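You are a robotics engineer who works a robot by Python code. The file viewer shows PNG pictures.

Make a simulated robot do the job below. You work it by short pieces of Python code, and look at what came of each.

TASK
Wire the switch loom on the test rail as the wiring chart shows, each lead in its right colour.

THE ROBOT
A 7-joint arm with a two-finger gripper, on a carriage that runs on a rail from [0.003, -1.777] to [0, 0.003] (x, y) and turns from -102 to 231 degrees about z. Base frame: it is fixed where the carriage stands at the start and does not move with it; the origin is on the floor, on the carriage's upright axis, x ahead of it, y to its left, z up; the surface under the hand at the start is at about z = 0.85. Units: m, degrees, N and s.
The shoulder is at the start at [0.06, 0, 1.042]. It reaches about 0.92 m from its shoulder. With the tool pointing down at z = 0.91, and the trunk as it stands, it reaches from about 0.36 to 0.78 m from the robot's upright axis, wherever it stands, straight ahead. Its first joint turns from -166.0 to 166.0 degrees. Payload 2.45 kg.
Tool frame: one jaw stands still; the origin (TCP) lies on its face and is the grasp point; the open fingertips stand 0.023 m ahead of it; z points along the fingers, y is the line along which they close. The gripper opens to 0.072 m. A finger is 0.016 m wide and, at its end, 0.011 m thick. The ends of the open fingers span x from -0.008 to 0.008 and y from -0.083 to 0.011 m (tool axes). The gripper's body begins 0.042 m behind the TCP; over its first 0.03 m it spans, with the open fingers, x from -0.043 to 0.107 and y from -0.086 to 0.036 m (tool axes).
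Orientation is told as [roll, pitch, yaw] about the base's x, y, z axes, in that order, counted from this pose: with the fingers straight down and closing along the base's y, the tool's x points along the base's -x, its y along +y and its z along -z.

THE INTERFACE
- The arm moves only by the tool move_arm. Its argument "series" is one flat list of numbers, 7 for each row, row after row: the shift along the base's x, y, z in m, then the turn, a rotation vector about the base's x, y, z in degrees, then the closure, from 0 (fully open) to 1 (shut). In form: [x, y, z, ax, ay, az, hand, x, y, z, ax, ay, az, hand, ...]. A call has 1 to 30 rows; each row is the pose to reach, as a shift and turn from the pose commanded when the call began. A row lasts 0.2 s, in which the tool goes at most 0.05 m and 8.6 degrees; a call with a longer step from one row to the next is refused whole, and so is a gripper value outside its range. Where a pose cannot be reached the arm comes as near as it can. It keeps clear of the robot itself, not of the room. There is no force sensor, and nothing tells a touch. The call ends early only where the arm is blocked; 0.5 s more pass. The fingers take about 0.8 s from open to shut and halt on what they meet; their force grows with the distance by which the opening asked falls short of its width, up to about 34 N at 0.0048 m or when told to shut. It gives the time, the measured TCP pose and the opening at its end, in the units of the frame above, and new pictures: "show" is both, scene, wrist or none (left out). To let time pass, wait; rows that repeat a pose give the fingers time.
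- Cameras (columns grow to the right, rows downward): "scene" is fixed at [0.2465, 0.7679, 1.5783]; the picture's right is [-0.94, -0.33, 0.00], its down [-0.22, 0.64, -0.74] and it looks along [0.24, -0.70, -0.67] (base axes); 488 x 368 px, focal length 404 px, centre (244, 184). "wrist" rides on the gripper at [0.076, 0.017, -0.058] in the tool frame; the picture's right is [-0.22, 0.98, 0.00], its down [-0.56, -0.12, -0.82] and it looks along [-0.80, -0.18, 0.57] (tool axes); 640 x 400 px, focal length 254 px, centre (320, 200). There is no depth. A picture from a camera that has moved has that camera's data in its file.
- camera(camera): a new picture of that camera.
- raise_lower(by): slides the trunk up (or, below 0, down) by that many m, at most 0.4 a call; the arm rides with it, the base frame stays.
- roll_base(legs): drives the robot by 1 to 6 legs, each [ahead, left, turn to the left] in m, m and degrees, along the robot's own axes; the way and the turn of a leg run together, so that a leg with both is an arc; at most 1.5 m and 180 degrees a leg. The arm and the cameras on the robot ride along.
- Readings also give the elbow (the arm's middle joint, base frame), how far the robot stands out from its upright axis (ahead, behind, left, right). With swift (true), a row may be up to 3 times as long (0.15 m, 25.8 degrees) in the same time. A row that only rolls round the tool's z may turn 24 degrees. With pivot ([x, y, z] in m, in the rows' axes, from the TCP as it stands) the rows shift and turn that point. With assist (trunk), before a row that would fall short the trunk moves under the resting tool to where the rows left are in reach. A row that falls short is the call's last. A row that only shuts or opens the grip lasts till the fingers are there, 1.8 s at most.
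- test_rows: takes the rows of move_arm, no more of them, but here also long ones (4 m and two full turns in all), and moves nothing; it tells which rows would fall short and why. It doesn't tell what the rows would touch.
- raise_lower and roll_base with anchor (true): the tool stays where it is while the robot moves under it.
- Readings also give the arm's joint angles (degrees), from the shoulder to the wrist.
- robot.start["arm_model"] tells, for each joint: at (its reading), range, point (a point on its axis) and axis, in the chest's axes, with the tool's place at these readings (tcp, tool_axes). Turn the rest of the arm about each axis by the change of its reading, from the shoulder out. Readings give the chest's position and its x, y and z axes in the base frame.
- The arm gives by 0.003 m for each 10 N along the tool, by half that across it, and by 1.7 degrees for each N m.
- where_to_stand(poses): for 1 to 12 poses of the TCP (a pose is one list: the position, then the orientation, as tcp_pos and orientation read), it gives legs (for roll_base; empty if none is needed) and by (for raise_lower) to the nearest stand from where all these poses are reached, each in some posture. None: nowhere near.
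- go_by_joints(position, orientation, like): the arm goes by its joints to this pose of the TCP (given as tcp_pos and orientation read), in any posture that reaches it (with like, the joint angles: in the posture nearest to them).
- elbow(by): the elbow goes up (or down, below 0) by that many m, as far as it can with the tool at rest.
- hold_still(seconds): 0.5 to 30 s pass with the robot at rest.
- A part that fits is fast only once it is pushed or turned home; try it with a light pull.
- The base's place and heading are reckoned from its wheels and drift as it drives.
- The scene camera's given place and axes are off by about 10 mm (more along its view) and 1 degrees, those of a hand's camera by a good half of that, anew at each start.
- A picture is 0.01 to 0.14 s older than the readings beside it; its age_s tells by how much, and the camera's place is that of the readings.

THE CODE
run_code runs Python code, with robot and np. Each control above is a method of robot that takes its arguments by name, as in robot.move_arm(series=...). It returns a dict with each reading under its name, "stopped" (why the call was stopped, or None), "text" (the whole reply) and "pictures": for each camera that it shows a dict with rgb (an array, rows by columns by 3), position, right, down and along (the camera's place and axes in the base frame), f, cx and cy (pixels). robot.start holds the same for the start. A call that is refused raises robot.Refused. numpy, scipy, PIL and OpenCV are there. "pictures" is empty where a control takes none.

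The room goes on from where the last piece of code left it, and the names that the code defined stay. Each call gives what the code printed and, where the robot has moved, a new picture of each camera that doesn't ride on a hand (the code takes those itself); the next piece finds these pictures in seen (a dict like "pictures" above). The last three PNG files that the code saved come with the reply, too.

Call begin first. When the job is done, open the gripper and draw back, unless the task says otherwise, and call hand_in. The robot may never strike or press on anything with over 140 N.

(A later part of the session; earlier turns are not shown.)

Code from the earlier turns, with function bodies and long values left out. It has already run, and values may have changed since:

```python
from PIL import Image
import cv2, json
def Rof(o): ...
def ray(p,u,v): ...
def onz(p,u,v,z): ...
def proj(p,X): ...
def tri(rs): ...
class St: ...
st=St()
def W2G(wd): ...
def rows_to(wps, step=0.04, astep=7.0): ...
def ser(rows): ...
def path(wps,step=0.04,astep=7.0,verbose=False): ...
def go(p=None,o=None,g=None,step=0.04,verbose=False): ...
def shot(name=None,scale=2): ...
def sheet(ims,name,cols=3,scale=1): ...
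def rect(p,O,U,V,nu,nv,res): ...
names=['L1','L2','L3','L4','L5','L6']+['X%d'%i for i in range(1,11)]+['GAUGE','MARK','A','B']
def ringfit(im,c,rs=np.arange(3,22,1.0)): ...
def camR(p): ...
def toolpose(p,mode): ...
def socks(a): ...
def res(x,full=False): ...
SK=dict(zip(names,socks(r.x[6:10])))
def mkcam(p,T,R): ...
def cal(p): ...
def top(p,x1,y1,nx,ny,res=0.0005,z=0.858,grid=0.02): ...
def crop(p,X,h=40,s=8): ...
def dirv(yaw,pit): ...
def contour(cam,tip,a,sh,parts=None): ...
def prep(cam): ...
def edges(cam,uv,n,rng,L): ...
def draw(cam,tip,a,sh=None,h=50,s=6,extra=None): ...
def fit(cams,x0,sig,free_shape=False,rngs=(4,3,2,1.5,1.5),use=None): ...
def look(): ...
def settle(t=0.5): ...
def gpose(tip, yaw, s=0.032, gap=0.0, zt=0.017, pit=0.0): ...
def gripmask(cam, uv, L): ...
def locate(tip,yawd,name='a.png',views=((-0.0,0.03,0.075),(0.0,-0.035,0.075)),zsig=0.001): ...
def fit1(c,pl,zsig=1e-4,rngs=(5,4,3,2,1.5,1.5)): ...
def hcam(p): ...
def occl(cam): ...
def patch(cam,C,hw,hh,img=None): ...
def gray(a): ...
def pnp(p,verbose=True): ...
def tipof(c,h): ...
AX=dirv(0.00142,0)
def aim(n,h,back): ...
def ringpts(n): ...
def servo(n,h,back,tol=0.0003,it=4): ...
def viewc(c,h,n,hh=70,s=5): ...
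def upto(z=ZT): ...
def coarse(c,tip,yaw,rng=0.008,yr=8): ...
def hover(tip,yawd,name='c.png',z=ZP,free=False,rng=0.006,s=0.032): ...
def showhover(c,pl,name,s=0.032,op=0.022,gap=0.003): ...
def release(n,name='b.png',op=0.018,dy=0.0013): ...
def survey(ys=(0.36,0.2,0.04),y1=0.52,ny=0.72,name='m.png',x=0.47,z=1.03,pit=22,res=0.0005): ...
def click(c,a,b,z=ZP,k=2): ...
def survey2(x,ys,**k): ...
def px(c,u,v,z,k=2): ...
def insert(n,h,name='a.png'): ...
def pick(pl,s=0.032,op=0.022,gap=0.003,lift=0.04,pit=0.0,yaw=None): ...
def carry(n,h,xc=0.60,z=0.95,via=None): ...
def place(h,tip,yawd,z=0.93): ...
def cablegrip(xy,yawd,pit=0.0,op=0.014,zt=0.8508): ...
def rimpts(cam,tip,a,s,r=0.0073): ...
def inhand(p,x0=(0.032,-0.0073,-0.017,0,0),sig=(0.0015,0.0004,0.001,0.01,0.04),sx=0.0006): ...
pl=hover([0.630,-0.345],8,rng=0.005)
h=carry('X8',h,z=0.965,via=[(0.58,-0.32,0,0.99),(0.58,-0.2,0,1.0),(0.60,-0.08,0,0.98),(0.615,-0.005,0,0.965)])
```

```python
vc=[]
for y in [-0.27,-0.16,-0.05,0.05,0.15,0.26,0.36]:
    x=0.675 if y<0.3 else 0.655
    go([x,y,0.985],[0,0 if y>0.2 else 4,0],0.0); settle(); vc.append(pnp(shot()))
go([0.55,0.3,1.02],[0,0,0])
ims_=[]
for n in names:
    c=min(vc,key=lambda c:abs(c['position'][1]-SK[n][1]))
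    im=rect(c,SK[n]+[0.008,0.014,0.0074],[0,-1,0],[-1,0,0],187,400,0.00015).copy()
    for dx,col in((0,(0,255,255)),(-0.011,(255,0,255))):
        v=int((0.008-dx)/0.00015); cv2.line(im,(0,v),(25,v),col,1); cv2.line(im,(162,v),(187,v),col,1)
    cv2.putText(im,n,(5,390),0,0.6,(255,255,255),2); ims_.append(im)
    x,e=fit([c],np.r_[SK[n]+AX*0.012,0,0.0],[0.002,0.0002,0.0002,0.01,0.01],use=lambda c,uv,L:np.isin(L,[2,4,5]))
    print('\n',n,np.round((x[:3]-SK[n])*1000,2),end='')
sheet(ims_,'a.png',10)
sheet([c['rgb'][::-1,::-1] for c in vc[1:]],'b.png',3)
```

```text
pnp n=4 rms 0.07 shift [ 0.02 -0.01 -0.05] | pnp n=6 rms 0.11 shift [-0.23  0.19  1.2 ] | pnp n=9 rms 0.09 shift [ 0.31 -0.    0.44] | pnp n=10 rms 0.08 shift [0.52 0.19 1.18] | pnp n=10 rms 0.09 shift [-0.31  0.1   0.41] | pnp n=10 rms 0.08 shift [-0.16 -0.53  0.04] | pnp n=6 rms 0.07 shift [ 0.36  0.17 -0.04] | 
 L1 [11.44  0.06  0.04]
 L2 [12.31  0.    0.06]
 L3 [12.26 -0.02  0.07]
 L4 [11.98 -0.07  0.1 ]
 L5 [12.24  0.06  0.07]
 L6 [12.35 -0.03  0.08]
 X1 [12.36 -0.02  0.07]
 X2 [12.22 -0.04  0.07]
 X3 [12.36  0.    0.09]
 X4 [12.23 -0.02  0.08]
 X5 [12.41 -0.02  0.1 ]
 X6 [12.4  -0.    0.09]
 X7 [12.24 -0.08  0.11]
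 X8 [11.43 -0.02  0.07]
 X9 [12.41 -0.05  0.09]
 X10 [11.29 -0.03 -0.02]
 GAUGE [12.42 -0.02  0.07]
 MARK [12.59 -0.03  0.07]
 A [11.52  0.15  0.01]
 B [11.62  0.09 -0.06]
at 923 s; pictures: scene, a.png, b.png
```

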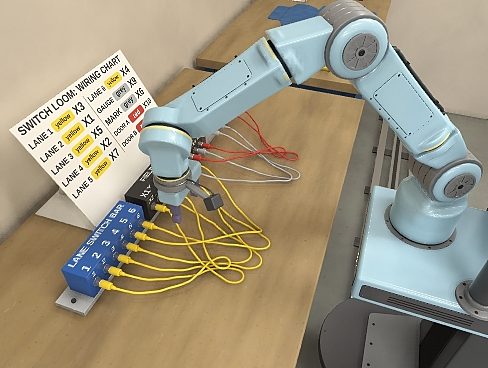

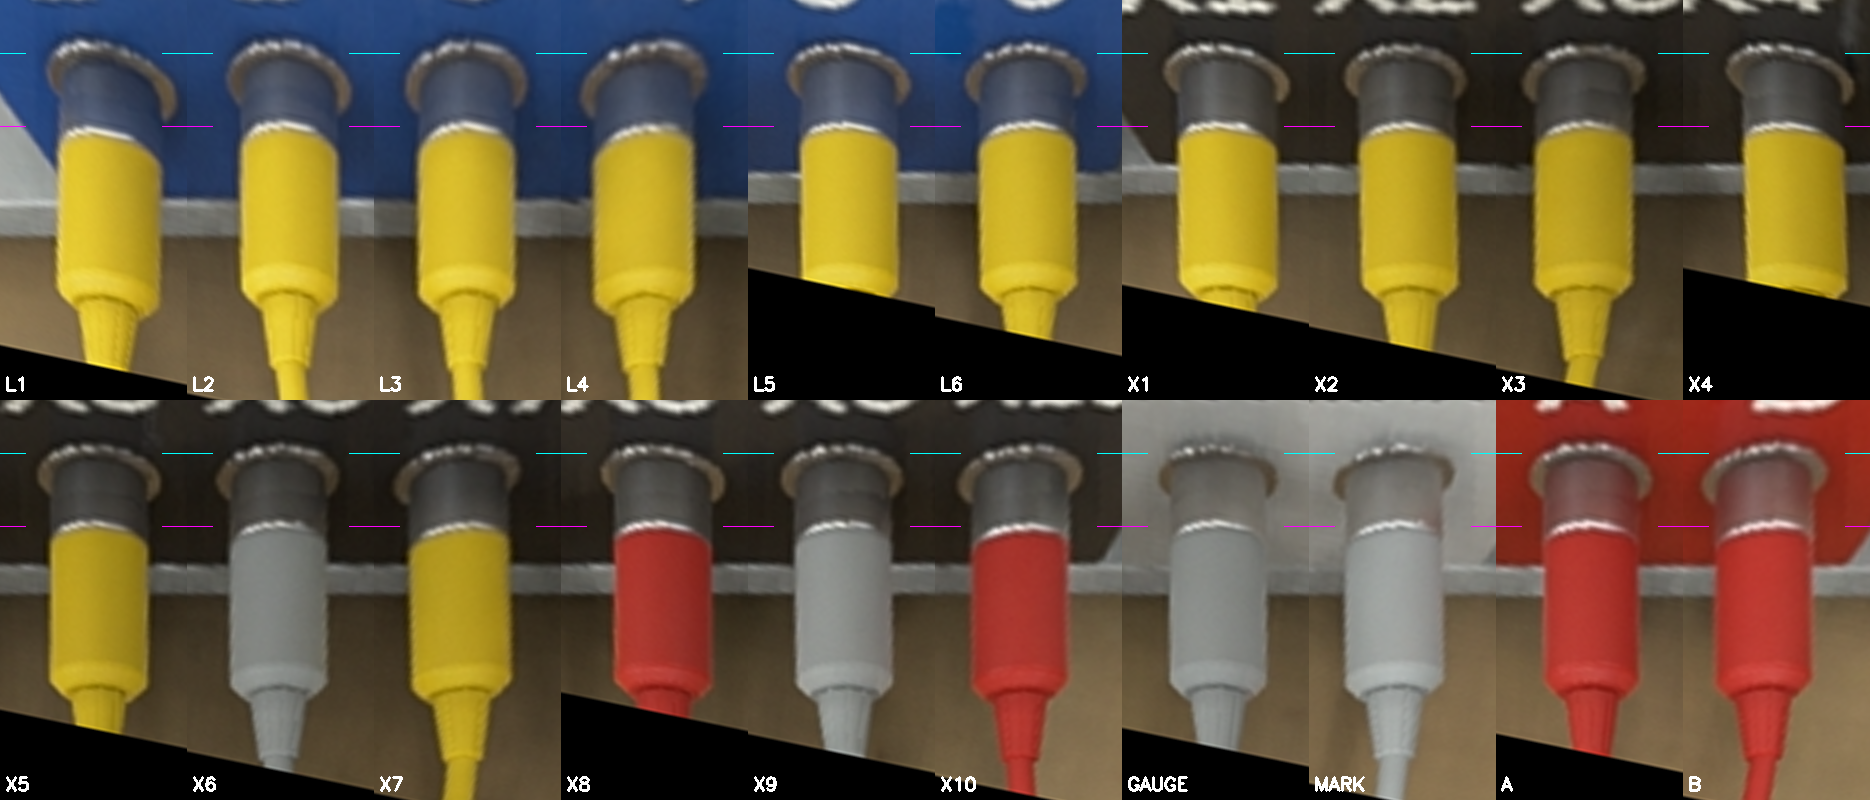

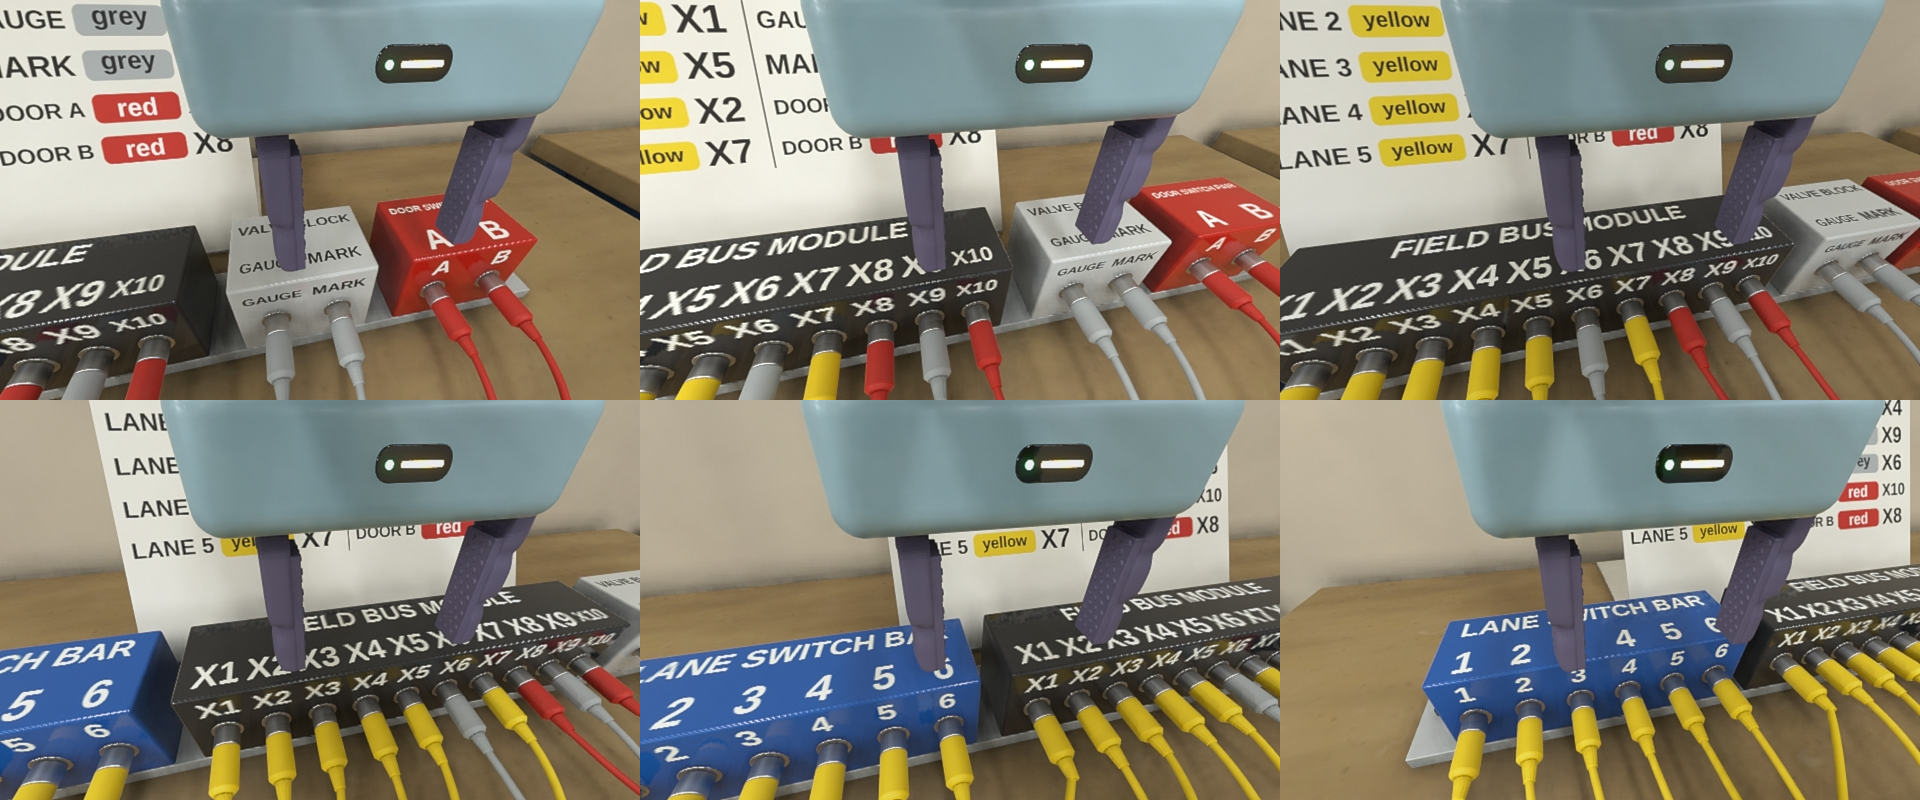

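```python
ims_=[]
for y,x,ns in [(0.401,0.655,['L1','L2']),(-0.052,0.66,['X8','X9','X10'])]:
    upto(0.99); go([0.58,y,0.99],[0,0,0]); go([x,y,0.96],[0,0,0],0.0,step=0.02); settle(); c=pnp(shot())
    for n in ns:
        im=rect(c,SK[n]+[0.008,0.014,0.0074],[0,-1,0],[-1,0,0],280,560,0.0001).copy()
        for dx,col in((0,(0,255,255)),(-0.011,(255,0,255))):
            v=int((0.008-dx)/0.0001); cv2.line(im,(0,v),(40,v),col,1); cv2.line(im,(240,v),(280,v),col,1)
        cv2.putText(im,n,(5,550),0,0.6,(255,255,255),2); ims_.append(im)
        x_,e=fit([c],np.r_[SK[n]+AX*0.012,0,0.0],[0.002,0.0002,0.0002,0.01,0.01],use=lambda c,uv,L:np.isin(L,[2,4,5]))
        print('\n',n,np.round((x_[:3]-SK[n])*1000,2))
upto(1.0); sheet(ims_,'a.png',5)
```

```text
pnp n=3 rms 0.04 shift [-0.23 -0.42  0.55] | 
 L1 [11.45  0.07  0.05]

 L2 [12.22 -0.07  0.1 ]
pnp n=5 rms 0.07 shift [-1.11  0.31  0.28] | 
 X8 [11.4   0.01  0.08]

 X9 [12.42 -0.06  0.12]

 X10 [12.2  -0.01  0.03]
at 933 s; pictures: scene, a.png
```

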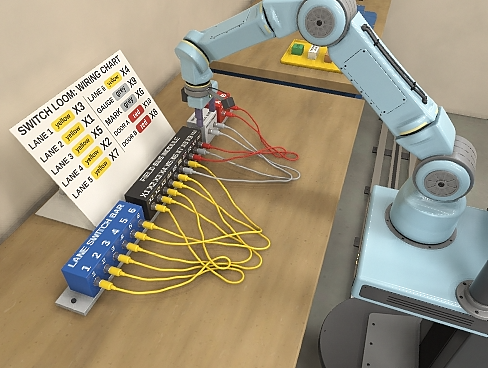

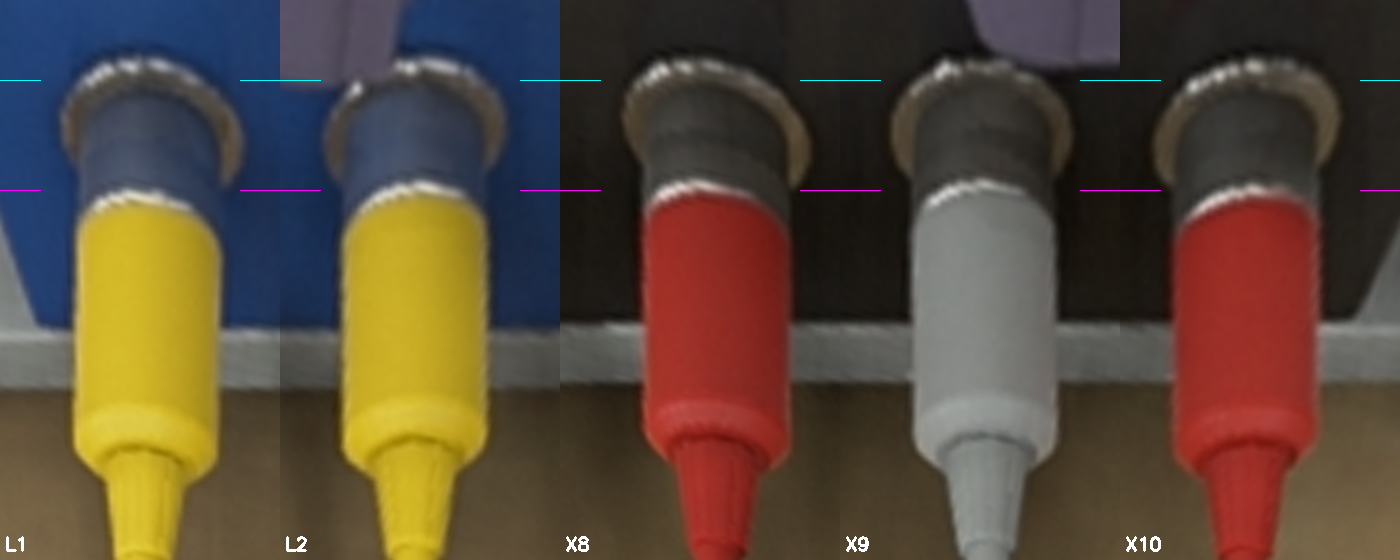

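```python
def repush(n,pit,op=0.019,gap=0.002):
    tip=SK[n]+AX*0.0116; s=0.033; zt=0.017
    T,R=gpose(tip,0.00142,gap=gap,s=s,zt=zt,pit=pit); upto(0.99)
    go([0.60,T[1],0.99],R,W2G(op)); go(T+[0,0,0.035],step=0.02); go(T+[0,0,0.018],step=0.008); settle(); c=pnp(shot()); off=st.p-c['T']; print('off',off*1000)
    go(T+off*0.7,step=0.005); settle(); c=pnp(shot()); print('err',(T-c['T'])*1000)
    T2,_=gpose(tip,0.00142,gap=-0.0001,s=s,zt=zt,pit=pit); go(st.p+(T2-c['T'])*np.array([0,0.9,0.7]))
    go(g=W2G(0.013)); go(g=1.0); settle(); c0=pnp(shot()); p0=st.p.copy(); print('grip',st.last['grip_width'],(st.p-c0['T'])*1000)
    for d in [0.002,0.004,0.0048,0.0002]:
        go(p0+AX*d,step=0.002); settle(); c=pnp(shot(),False); print(d,'moved',np.round((c['T']-c0['T'])*1000,2),'lag',np.round((st.p-c['T'])*1000,2))
        if d==0.0048: p0=p0+AX*((c['T']-c0['T'])@AX)
    release(n,op=0.0175,dy=0.0012)
repush('X10',0); repush('L1',-11)
```

```text
pnp n=5 rms 0.10 shift [-0.62  0.01 -0.4 ] | off [ 0.9057 -0.2958 -0.3017]
pnp n=5 rms 0.10 shift [ 0.08 -0.73  0.24] | err [ 0.1458 -0.6682 -0.1887]
pnp n=5 rms 0.11 shift [ 0.22 -0.06  0.41] | grip 0.0137 [ 1.0696 -0.621  -0.5446]
0.002 moved [0.22 0.09 0.17] lag [ 2.85 -0.7  -0.72]
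0.004 moved [0.31 0.02 0.28] lag [ 4.76 -0.63 -0.82]
0.0048 moved [ 0.32 -0.07  0.35] lag [ 5.55 -0.54 -0.89]
0.0002 moved [ 0.16 -0.18  0.19] lag [ 1.43 -0.44 -0.73]
seated X10 [11.48 -0.08  0.17] [0.8288 0.0995] 0.67
pnp n=4 rms 0.04 shift [ 0.21  0.19 -0.04] | off [0.5474 0.7439 0.0536]
pnp n=4 rms 0.04 shift [-0.23 -0.01  0.29] | err [-0.2617  0.1087 -0.3428]
pnp n=4 rms 0.03 shift [0.21 0.13 0.18] | grip 0.0136 [-0.3397  0.6163 -0.7034]
0.002 moved [0.07 0.12 0.12] lag [ 1.59  0.5  -0.82]
0.004 moved [0.15 0.2  0.24] lag [ 3.51  0.42 -0.94]
0.0048 moved [0.78 0.15 0.25] lag [ 3.68  0.47 -0.95]
0.0002 moved [ 0.63 -0.08 -0.07] lag [ 0.01  0.7  -0.64]
seated L1 [11.16 -0.08  0.29] [-0.0085 -1.1795] 0.53
at 965 s; pictures: scene, b.png
```

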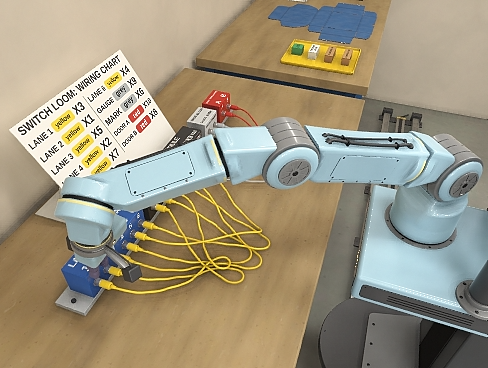

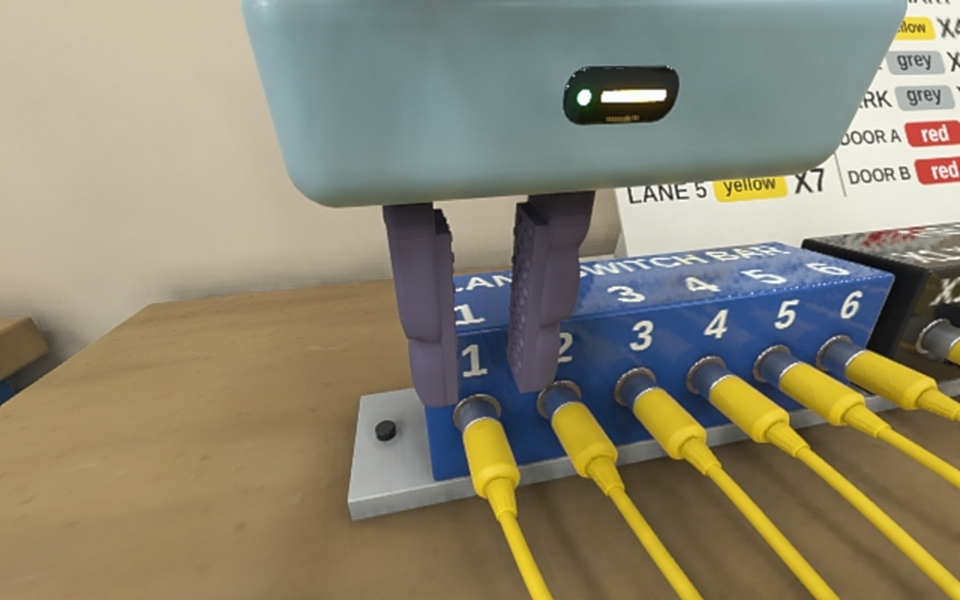

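```python
def headon(groups):
    ims_=[]
    for y,x,ns in groups:
        upto(0.99); go([0.58,y,0.99],[0,0,0]); go([x,y,0.965],[0,0,0],0.0,step=0.02); settle(); c=pnp(shot())
        for n in ns:
            im=rect(c,SK[n]+[0.008,0.014,0.0074],[0,-1,0],[-1,0,0],280,560,0.0001).copy()
            for dx,col in((0,(0,255,255)),(-0.011,(255,0,255)),(-0.036,(255,0,255))):
                v=int((0.008-dx)/0.0001); cv2.line(im,(0,v),(60,v),col,1); cv2.line(im,(220,v),(280,v),col,1)
            cv2.putText(im,n,(5,550),0,0.6,(255,255,255),2); ims_.append(im)
            x_,e=fit([c],np.r_[SK[n]+AX*0.012,0,0.0],[0.002,0.0002,0.0002,0.01,0.01],use=lambda c,uv,L:np.isin(L,[2,4,5]))
            print('\n',n,np.round((x_[:3]-SK[n])*1000,2))
    upto(1.0); sheet(ims_,'a.png',6)
headon([(0.401,0.655,['L1','L2']),(0.316,0.66,['L3','L4','L5'])])
```

```text
pnp n=4 rms 0.07 shift [-0.13 -0.03  0.11] | 
 L1 [12.03 -0.02  0.06]

 L2 [12.17 -0.02  0.11]
pnp n=8 rms 0.11 shift [ 0.41 -0.02  0.06] | 
 L3 [12.11  0.04  0.09]

 L4 [11.99 -0.02  0.07]

 L5 [12.24 -0.05  0.12]
at 974 s; pictures: scene, a.png
```

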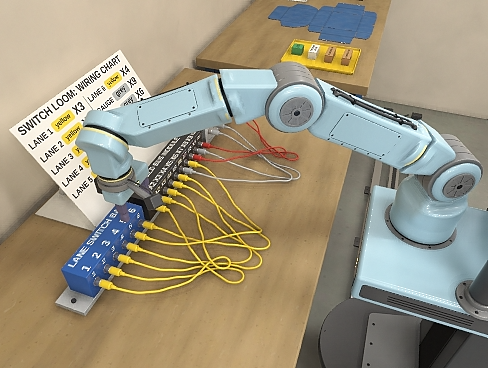

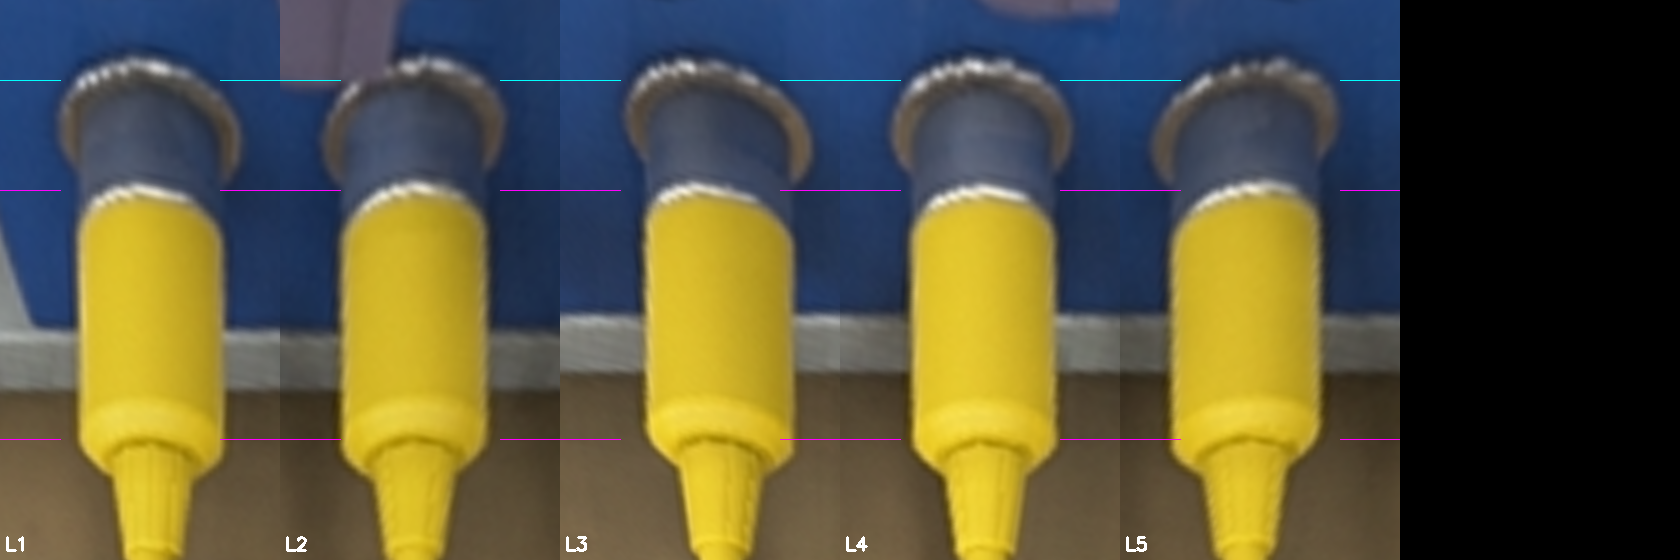

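```python
go([0.47,0.27,1.06],[0,20,0],0.0); settle(); p1=shot()
go([0.47,-0.08,1.06],[0,20,0]); settle(); p2=shot()
sheet([p['rgb'][::-1,::-1] for p in (p1,p2)],'a.png',2,1.5)
go([0.406,-0.1625,1.177],[0,0,0],0.0); settle(3); print(st.last['text']); shot('b.png')
r=robot.camera(camera='scene'); Image.fromarray(r['pictures']['scene']['rgb']).resize((1464,1104),Image.LANCZOS).save('c.png')
```

```text
t: 982.8
tcp_pos: [0.4064, -0.1597, 1.176]
orientation: [0.0, 0.0, -0.1]
grip_width: 0.0721
joint angles: [15.0, 4.0, -10.3, 108.1, -22.2, 80.4, -48.4]
elbow: [0.1209, -0.0244, 1.4438]
trunk travel left (down, up): [-0.525, 0.065]
robot x, y, heading: [0.0004, -0.0023, 0.1]
stands out: [0.471, 0.228, 0.227, 1.988]
chest position: [-0.0007, 0.0004, 1.0411]
chest axes: [[1.0, 0.0, 0.0], [0.0, 1.0, 0.0], [0.0, 0.0, 1.0]]
at 983 s; pictures: scene, a.png, b.png, c.png
```

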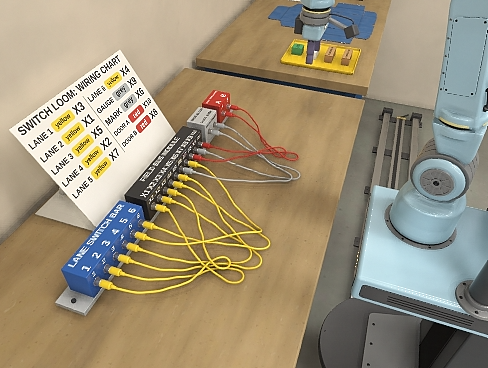

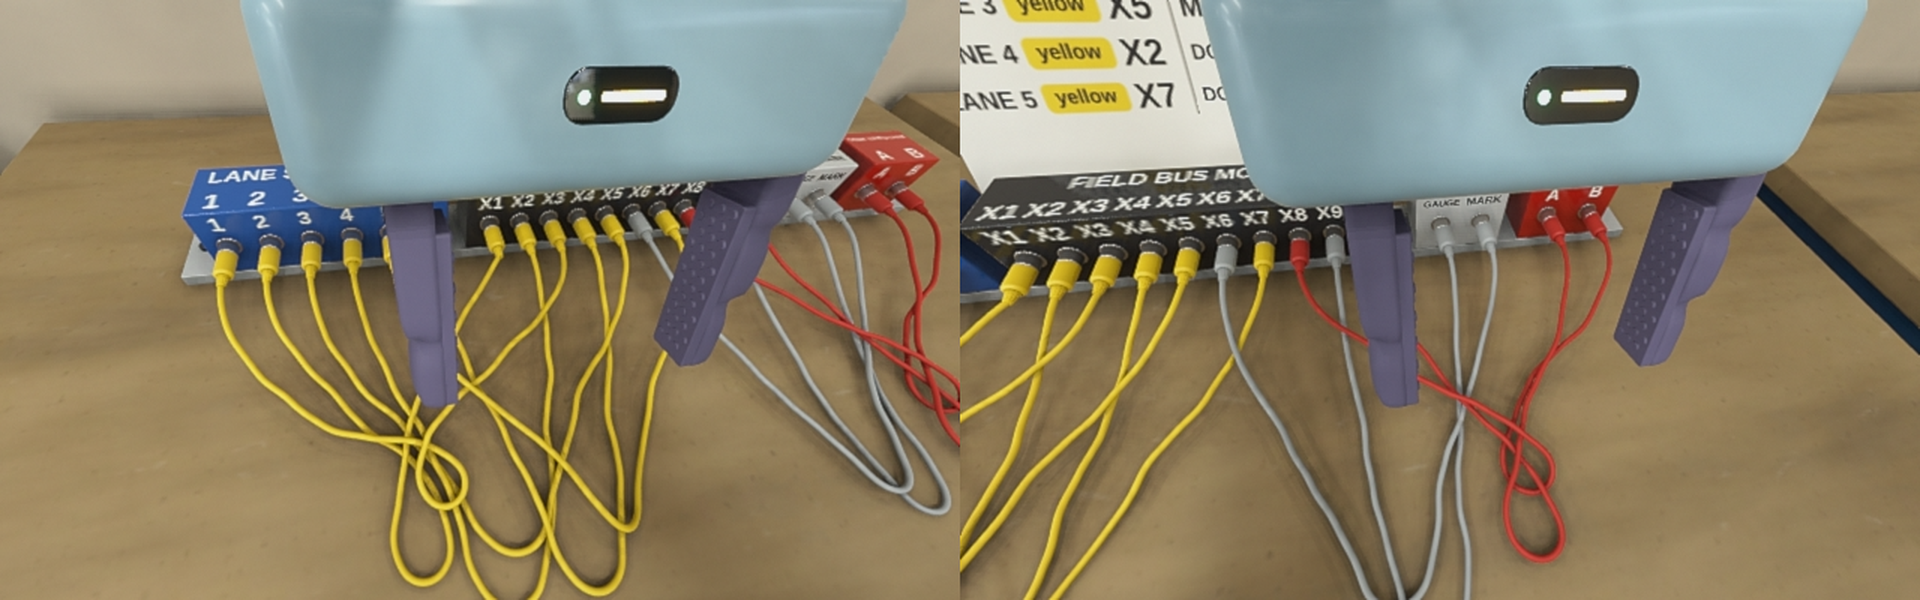

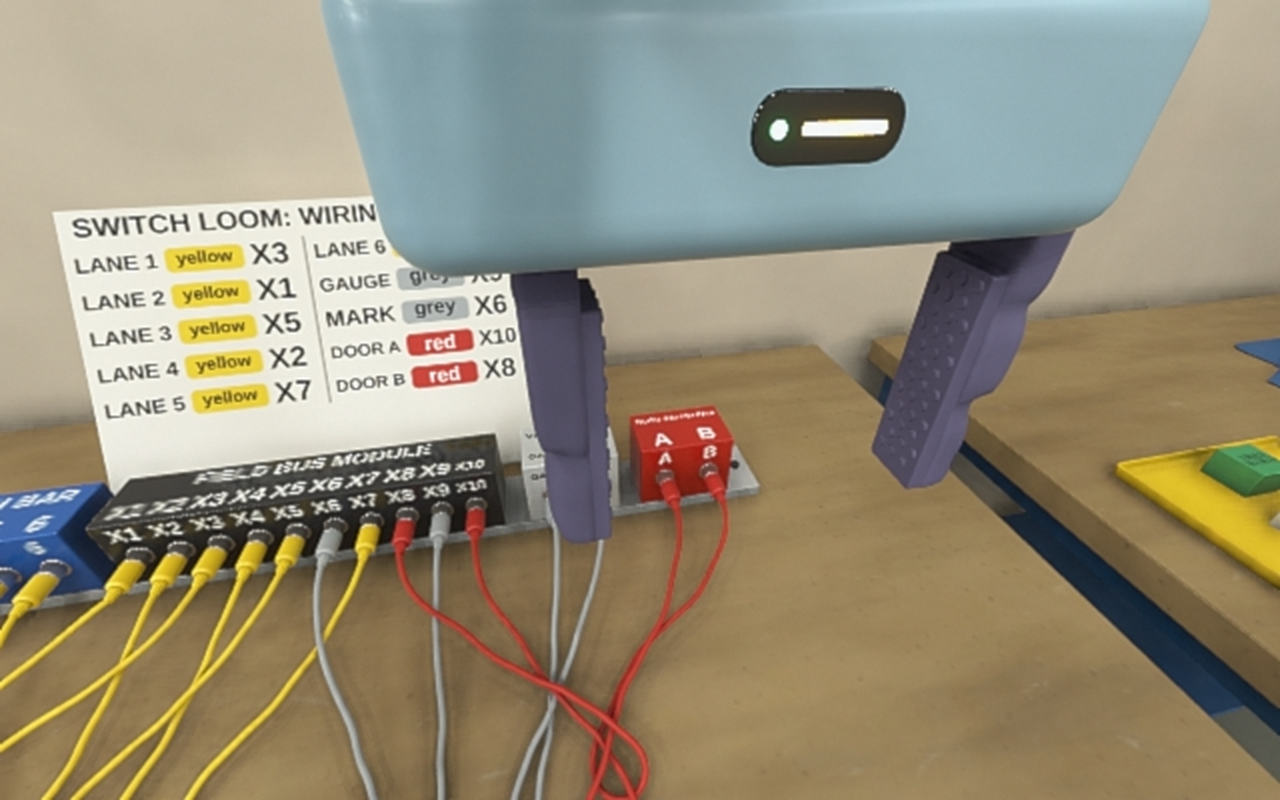

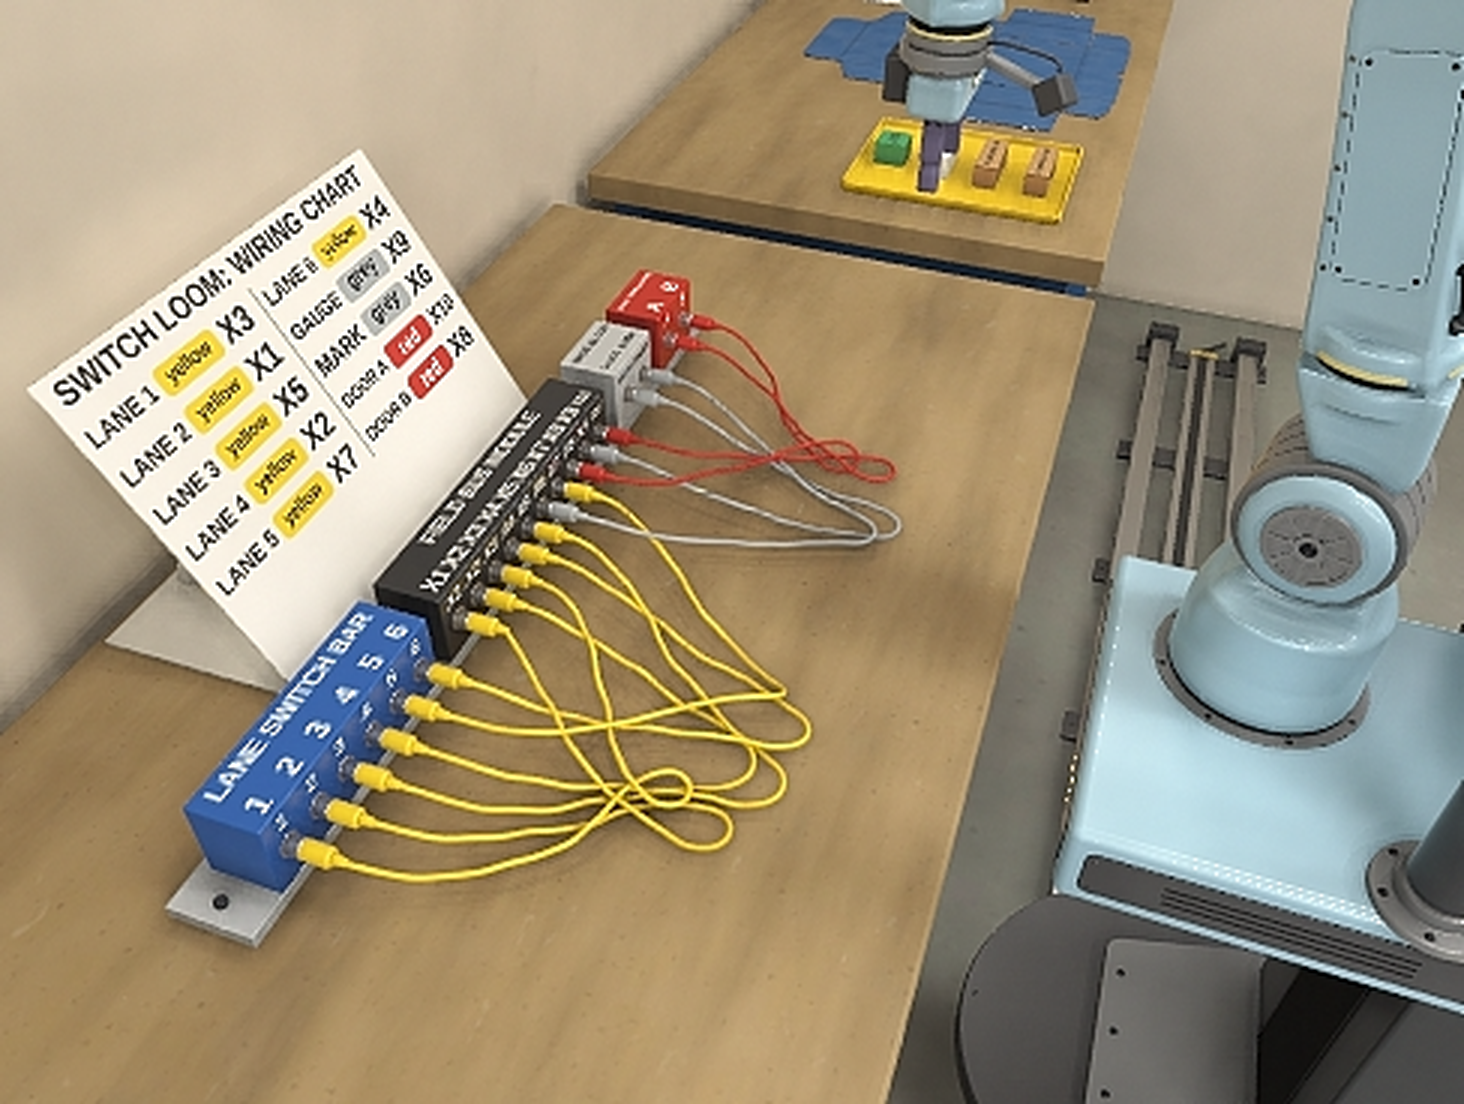

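Request:
hand_in()

```text
Handed in.
```

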